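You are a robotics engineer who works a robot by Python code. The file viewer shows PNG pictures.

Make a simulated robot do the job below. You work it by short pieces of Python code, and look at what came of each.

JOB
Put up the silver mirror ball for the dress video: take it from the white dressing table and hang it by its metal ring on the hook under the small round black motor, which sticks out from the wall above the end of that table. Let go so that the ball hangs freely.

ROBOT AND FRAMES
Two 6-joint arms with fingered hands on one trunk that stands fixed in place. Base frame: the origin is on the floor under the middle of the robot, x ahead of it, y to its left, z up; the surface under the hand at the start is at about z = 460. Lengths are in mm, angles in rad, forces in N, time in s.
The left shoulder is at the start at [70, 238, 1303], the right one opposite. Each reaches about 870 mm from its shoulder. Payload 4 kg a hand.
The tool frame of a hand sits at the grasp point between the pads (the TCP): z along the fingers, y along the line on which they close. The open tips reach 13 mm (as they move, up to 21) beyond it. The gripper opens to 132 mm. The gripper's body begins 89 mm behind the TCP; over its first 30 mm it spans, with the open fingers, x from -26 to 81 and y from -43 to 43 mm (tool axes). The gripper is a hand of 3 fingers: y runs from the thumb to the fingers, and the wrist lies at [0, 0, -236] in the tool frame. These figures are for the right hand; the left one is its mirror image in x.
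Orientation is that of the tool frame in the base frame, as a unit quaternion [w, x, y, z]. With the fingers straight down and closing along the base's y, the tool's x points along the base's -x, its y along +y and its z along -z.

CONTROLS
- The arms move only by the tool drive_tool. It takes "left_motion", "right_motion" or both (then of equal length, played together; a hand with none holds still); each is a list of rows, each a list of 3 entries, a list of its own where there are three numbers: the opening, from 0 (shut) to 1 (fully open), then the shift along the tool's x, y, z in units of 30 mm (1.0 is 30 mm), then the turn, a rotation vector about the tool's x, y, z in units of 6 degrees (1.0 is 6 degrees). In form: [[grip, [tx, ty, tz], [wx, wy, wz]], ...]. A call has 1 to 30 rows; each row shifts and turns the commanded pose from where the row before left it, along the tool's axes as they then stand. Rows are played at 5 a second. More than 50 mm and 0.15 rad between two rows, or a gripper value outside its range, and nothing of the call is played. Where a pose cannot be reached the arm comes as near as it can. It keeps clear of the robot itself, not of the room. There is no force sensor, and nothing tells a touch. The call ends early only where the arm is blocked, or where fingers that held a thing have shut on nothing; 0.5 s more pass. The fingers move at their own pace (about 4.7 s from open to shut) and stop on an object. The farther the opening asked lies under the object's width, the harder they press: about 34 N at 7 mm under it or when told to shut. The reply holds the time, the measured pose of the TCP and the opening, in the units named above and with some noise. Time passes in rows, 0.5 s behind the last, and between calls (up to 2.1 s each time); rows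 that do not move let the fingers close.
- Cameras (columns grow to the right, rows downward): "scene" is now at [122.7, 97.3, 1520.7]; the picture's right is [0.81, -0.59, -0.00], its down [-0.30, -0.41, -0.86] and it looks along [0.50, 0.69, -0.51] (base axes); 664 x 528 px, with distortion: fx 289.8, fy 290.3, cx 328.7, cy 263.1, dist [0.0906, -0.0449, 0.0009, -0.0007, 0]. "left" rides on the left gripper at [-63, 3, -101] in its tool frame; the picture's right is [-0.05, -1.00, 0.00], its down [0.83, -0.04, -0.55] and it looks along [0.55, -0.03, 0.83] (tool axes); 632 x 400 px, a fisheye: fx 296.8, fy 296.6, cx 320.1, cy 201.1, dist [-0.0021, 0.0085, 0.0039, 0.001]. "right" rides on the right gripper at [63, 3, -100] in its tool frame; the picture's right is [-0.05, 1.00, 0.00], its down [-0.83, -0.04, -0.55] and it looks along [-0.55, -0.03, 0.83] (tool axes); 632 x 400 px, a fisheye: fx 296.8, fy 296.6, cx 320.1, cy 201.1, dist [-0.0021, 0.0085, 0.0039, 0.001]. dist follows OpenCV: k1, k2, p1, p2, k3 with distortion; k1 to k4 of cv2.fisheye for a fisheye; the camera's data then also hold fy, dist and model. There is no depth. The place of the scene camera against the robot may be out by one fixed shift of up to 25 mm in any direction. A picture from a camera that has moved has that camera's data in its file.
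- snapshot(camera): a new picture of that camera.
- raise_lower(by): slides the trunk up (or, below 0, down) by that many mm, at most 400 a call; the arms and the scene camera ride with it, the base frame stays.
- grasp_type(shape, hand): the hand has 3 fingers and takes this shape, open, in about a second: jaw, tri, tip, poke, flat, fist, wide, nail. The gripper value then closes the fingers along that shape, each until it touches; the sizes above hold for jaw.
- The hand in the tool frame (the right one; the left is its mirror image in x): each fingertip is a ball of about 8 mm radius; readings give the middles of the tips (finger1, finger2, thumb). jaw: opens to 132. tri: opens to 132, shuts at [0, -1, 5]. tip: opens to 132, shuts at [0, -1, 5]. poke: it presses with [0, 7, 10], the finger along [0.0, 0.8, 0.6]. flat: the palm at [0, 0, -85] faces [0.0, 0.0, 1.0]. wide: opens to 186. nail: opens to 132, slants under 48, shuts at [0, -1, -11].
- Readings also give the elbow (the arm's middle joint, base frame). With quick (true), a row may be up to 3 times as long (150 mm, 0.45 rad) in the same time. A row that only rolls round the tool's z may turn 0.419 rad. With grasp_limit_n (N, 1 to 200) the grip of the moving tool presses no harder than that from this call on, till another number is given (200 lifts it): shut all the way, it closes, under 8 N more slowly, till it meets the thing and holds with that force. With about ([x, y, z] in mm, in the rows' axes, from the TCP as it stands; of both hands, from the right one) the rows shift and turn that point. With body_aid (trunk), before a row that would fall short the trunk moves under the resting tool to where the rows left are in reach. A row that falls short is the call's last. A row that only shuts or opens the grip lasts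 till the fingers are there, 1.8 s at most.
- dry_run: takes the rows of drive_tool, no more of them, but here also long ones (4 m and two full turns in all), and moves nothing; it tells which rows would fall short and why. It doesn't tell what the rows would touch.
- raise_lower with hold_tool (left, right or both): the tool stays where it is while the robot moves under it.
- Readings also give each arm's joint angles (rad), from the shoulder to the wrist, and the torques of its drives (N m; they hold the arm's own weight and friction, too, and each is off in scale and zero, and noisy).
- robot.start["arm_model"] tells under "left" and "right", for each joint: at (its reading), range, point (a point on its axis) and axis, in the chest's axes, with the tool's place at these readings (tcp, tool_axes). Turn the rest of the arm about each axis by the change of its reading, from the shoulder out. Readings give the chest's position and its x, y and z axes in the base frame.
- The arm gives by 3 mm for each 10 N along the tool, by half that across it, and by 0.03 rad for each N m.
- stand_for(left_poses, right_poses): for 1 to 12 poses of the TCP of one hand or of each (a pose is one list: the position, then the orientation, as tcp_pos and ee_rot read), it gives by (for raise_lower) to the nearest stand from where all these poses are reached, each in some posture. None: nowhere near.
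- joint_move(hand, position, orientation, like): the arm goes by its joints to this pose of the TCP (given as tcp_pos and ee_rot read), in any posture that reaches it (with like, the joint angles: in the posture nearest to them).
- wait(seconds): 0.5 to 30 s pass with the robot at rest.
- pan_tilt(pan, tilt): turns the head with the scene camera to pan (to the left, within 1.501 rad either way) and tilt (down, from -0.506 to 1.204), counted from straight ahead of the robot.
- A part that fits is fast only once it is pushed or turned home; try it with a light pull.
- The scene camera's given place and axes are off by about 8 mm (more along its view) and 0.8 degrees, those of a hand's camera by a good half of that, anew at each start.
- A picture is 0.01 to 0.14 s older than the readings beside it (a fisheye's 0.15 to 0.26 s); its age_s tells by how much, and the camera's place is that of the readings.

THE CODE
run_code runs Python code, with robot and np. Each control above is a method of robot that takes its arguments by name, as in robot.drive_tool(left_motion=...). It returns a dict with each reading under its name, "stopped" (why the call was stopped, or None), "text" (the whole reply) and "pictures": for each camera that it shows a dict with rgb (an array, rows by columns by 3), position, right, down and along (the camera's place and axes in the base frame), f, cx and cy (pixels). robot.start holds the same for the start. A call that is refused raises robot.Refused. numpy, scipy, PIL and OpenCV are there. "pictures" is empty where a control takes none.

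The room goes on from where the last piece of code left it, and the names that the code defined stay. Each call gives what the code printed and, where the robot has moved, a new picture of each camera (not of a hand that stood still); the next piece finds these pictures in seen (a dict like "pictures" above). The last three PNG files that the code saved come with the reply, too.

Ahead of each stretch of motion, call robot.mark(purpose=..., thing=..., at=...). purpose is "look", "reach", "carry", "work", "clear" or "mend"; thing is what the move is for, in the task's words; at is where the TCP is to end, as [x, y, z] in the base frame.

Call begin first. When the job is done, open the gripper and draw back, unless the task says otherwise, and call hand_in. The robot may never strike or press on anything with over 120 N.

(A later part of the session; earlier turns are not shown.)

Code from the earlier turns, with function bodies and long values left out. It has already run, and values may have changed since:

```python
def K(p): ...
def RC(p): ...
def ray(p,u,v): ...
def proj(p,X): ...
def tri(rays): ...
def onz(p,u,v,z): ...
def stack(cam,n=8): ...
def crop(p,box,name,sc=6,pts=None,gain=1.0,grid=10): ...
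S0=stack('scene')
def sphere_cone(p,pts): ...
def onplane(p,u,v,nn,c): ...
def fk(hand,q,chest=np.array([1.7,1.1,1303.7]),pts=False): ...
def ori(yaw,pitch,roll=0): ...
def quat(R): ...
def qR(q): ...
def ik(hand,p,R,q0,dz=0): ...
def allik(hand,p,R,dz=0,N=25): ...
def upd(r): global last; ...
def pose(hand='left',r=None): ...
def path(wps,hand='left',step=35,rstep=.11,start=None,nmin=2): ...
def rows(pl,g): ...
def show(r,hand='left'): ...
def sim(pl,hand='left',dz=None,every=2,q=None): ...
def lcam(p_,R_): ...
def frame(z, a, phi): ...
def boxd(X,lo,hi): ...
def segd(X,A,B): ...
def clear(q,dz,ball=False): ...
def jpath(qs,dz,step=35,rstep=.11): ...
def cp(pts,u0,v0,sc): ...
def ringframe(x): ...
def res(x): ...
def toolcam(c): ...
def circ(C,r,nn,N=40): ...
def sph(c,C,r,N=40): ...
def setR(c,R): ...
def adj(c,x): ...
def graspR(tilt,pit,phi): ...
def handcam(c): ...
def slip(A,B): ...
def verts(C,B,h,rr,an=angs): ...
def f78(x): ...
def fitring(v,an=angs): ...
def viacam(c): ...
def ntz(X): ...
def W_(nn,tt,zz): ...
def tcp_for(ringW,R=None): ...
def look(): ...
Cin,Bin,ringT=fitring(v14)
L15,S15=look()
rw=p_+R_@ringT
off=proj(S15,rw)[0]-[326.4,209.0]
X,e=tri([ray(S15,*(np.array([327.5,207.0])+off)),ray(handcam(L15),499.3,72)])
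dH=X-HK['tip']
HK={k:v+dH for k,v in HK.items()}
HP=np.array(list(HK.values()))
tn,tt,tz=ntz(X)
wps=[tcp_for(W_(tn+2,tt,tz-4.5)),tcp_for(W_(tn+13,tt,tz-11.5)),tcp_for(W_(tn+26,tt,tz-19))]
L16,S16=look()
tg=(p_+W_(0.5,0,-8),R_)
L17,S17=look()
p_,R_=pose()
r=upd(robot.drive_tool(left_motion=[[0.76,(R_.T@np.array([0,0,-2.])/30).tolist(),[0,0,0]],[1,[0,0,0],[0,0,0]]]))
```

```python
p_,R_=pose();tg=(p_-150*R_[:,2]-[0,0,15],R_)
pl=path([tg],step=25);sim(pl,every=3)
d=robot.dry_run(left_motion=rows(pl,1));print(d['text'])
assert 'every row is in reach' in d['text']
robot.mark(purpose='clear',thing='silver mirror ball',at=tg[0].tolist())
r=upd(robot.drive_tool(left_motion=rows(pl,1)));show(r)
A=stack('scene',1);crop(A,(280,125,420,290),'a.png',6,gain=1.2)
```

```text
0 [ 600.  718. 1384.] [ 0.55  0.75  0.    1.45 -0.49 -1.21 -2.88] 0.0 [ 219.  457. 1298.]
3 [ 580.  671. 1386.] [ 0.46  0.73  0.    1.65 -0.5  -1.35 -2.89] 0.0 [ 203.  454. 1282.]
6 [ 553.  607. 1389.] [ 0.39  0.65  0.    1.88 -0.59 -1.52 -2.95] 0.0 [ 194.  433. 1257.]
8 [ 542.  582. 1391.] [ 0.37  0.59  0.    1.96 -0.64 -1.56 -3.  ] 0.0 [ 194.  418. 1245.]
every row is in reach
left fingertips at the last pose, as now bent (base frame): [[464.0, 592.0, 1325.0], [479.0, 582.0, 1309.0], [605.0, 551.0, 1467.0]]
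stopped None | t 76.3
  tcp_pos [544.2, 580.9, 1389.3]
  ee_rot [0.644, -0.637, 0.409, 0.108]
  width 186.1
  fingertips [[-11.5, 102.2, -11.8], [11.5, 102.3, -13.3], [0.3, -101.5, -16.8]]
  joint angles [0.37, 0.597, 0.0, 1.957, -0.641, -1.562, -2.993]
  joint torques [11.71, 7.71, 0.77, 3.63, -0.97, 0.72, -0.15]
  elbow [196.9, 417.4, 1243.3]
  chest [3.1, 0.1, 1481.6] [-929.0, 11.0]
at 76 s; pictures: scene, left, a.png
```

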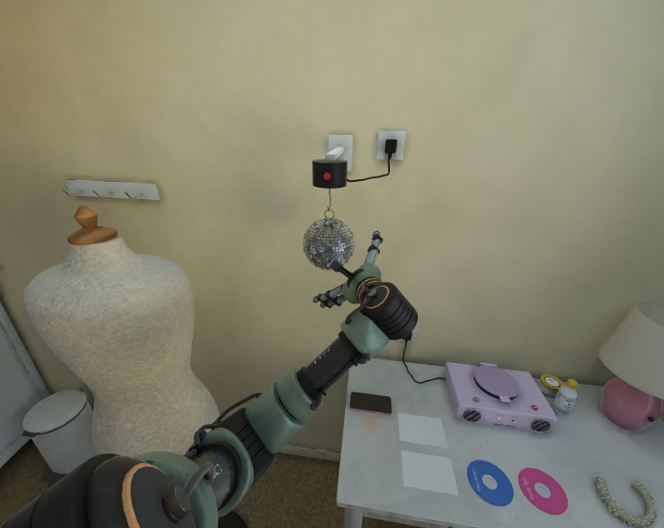

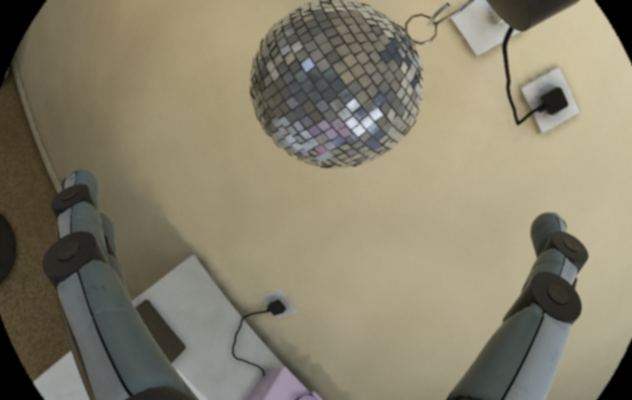

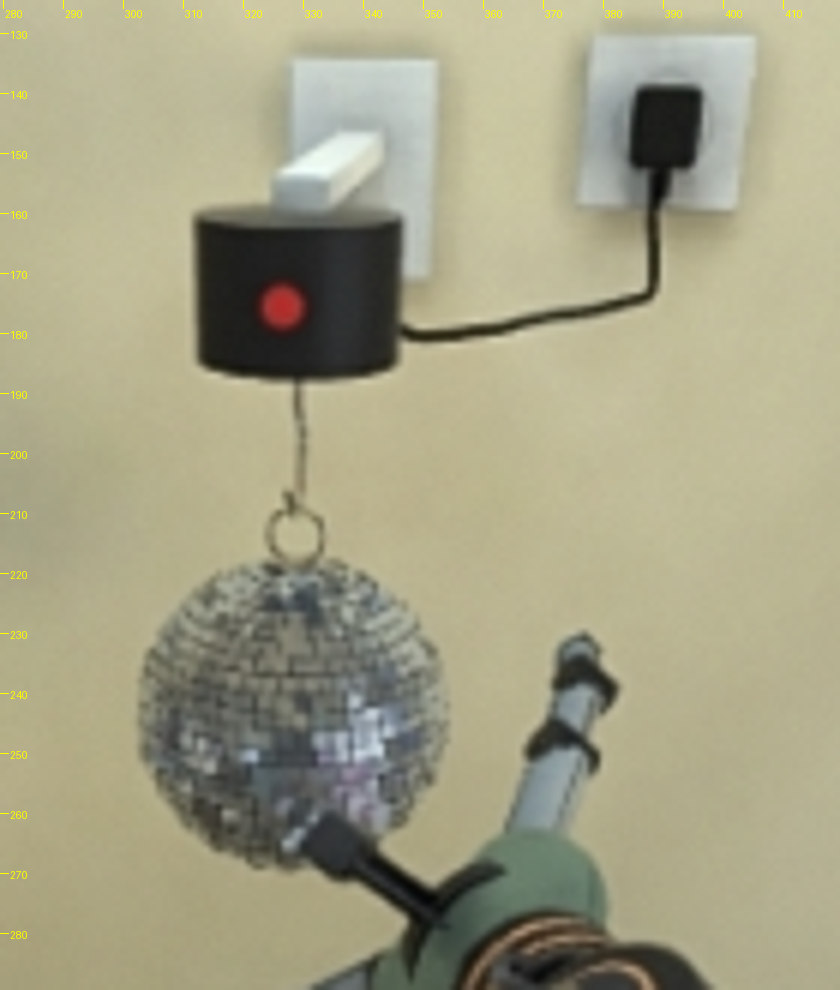

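```python
r=upd(robot.wait(seconds=4))
A=stack('scene',1);B=stack('left',1)
crop(B,(380,0,480,70),'a.png',9,gain=1.2)
pts=[onz(S0,*q,750) for q in [(358,324.5),(399,329),(406.5,342.5),(470.5,415.5),(505,406),(562,415),(470,350),(623,407)]]
crop(A,(320,290,664,528),'b.png',3,gain=1.2,grid=50,pts=proj(A,pts))
```

```text
at 80 s; pictures: scene, a.png, b.png
```

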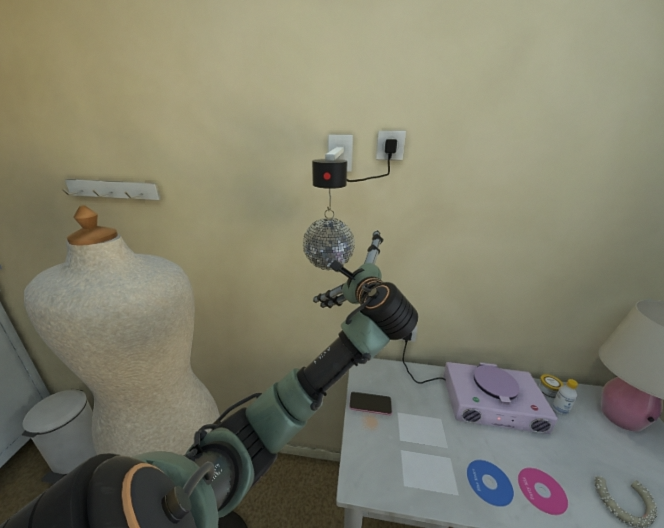

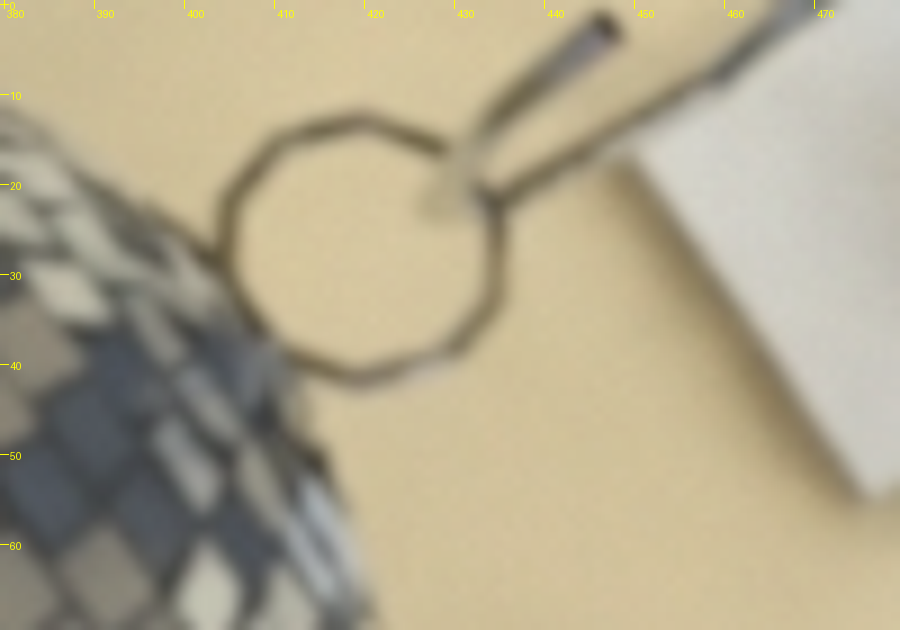

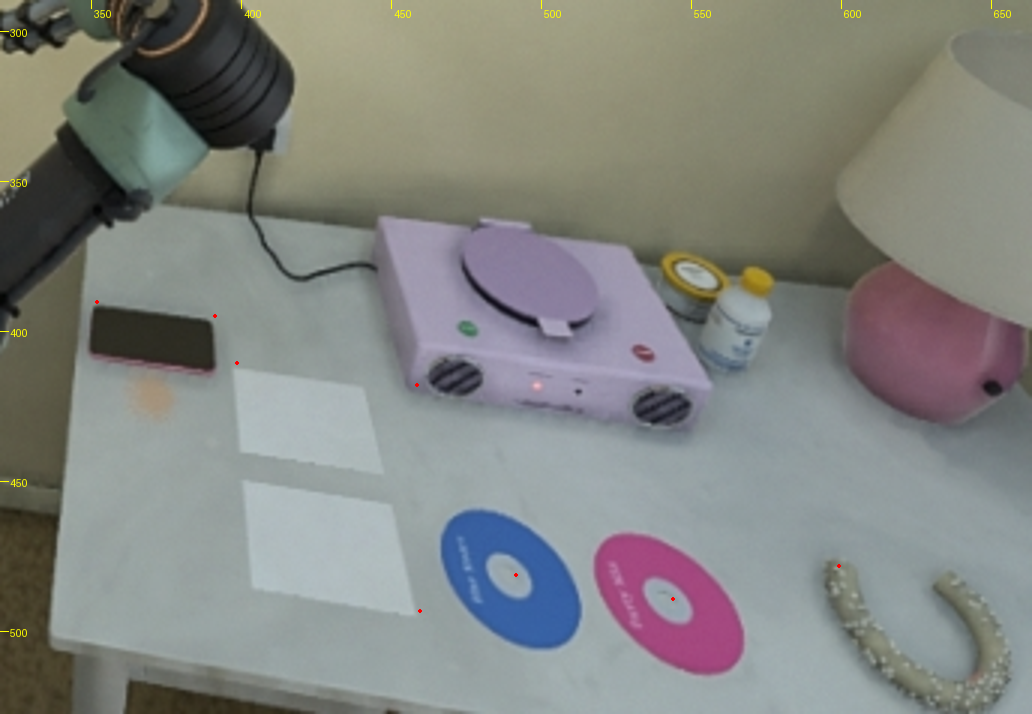

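Request:
hand_in()

```text
Handed in.
```

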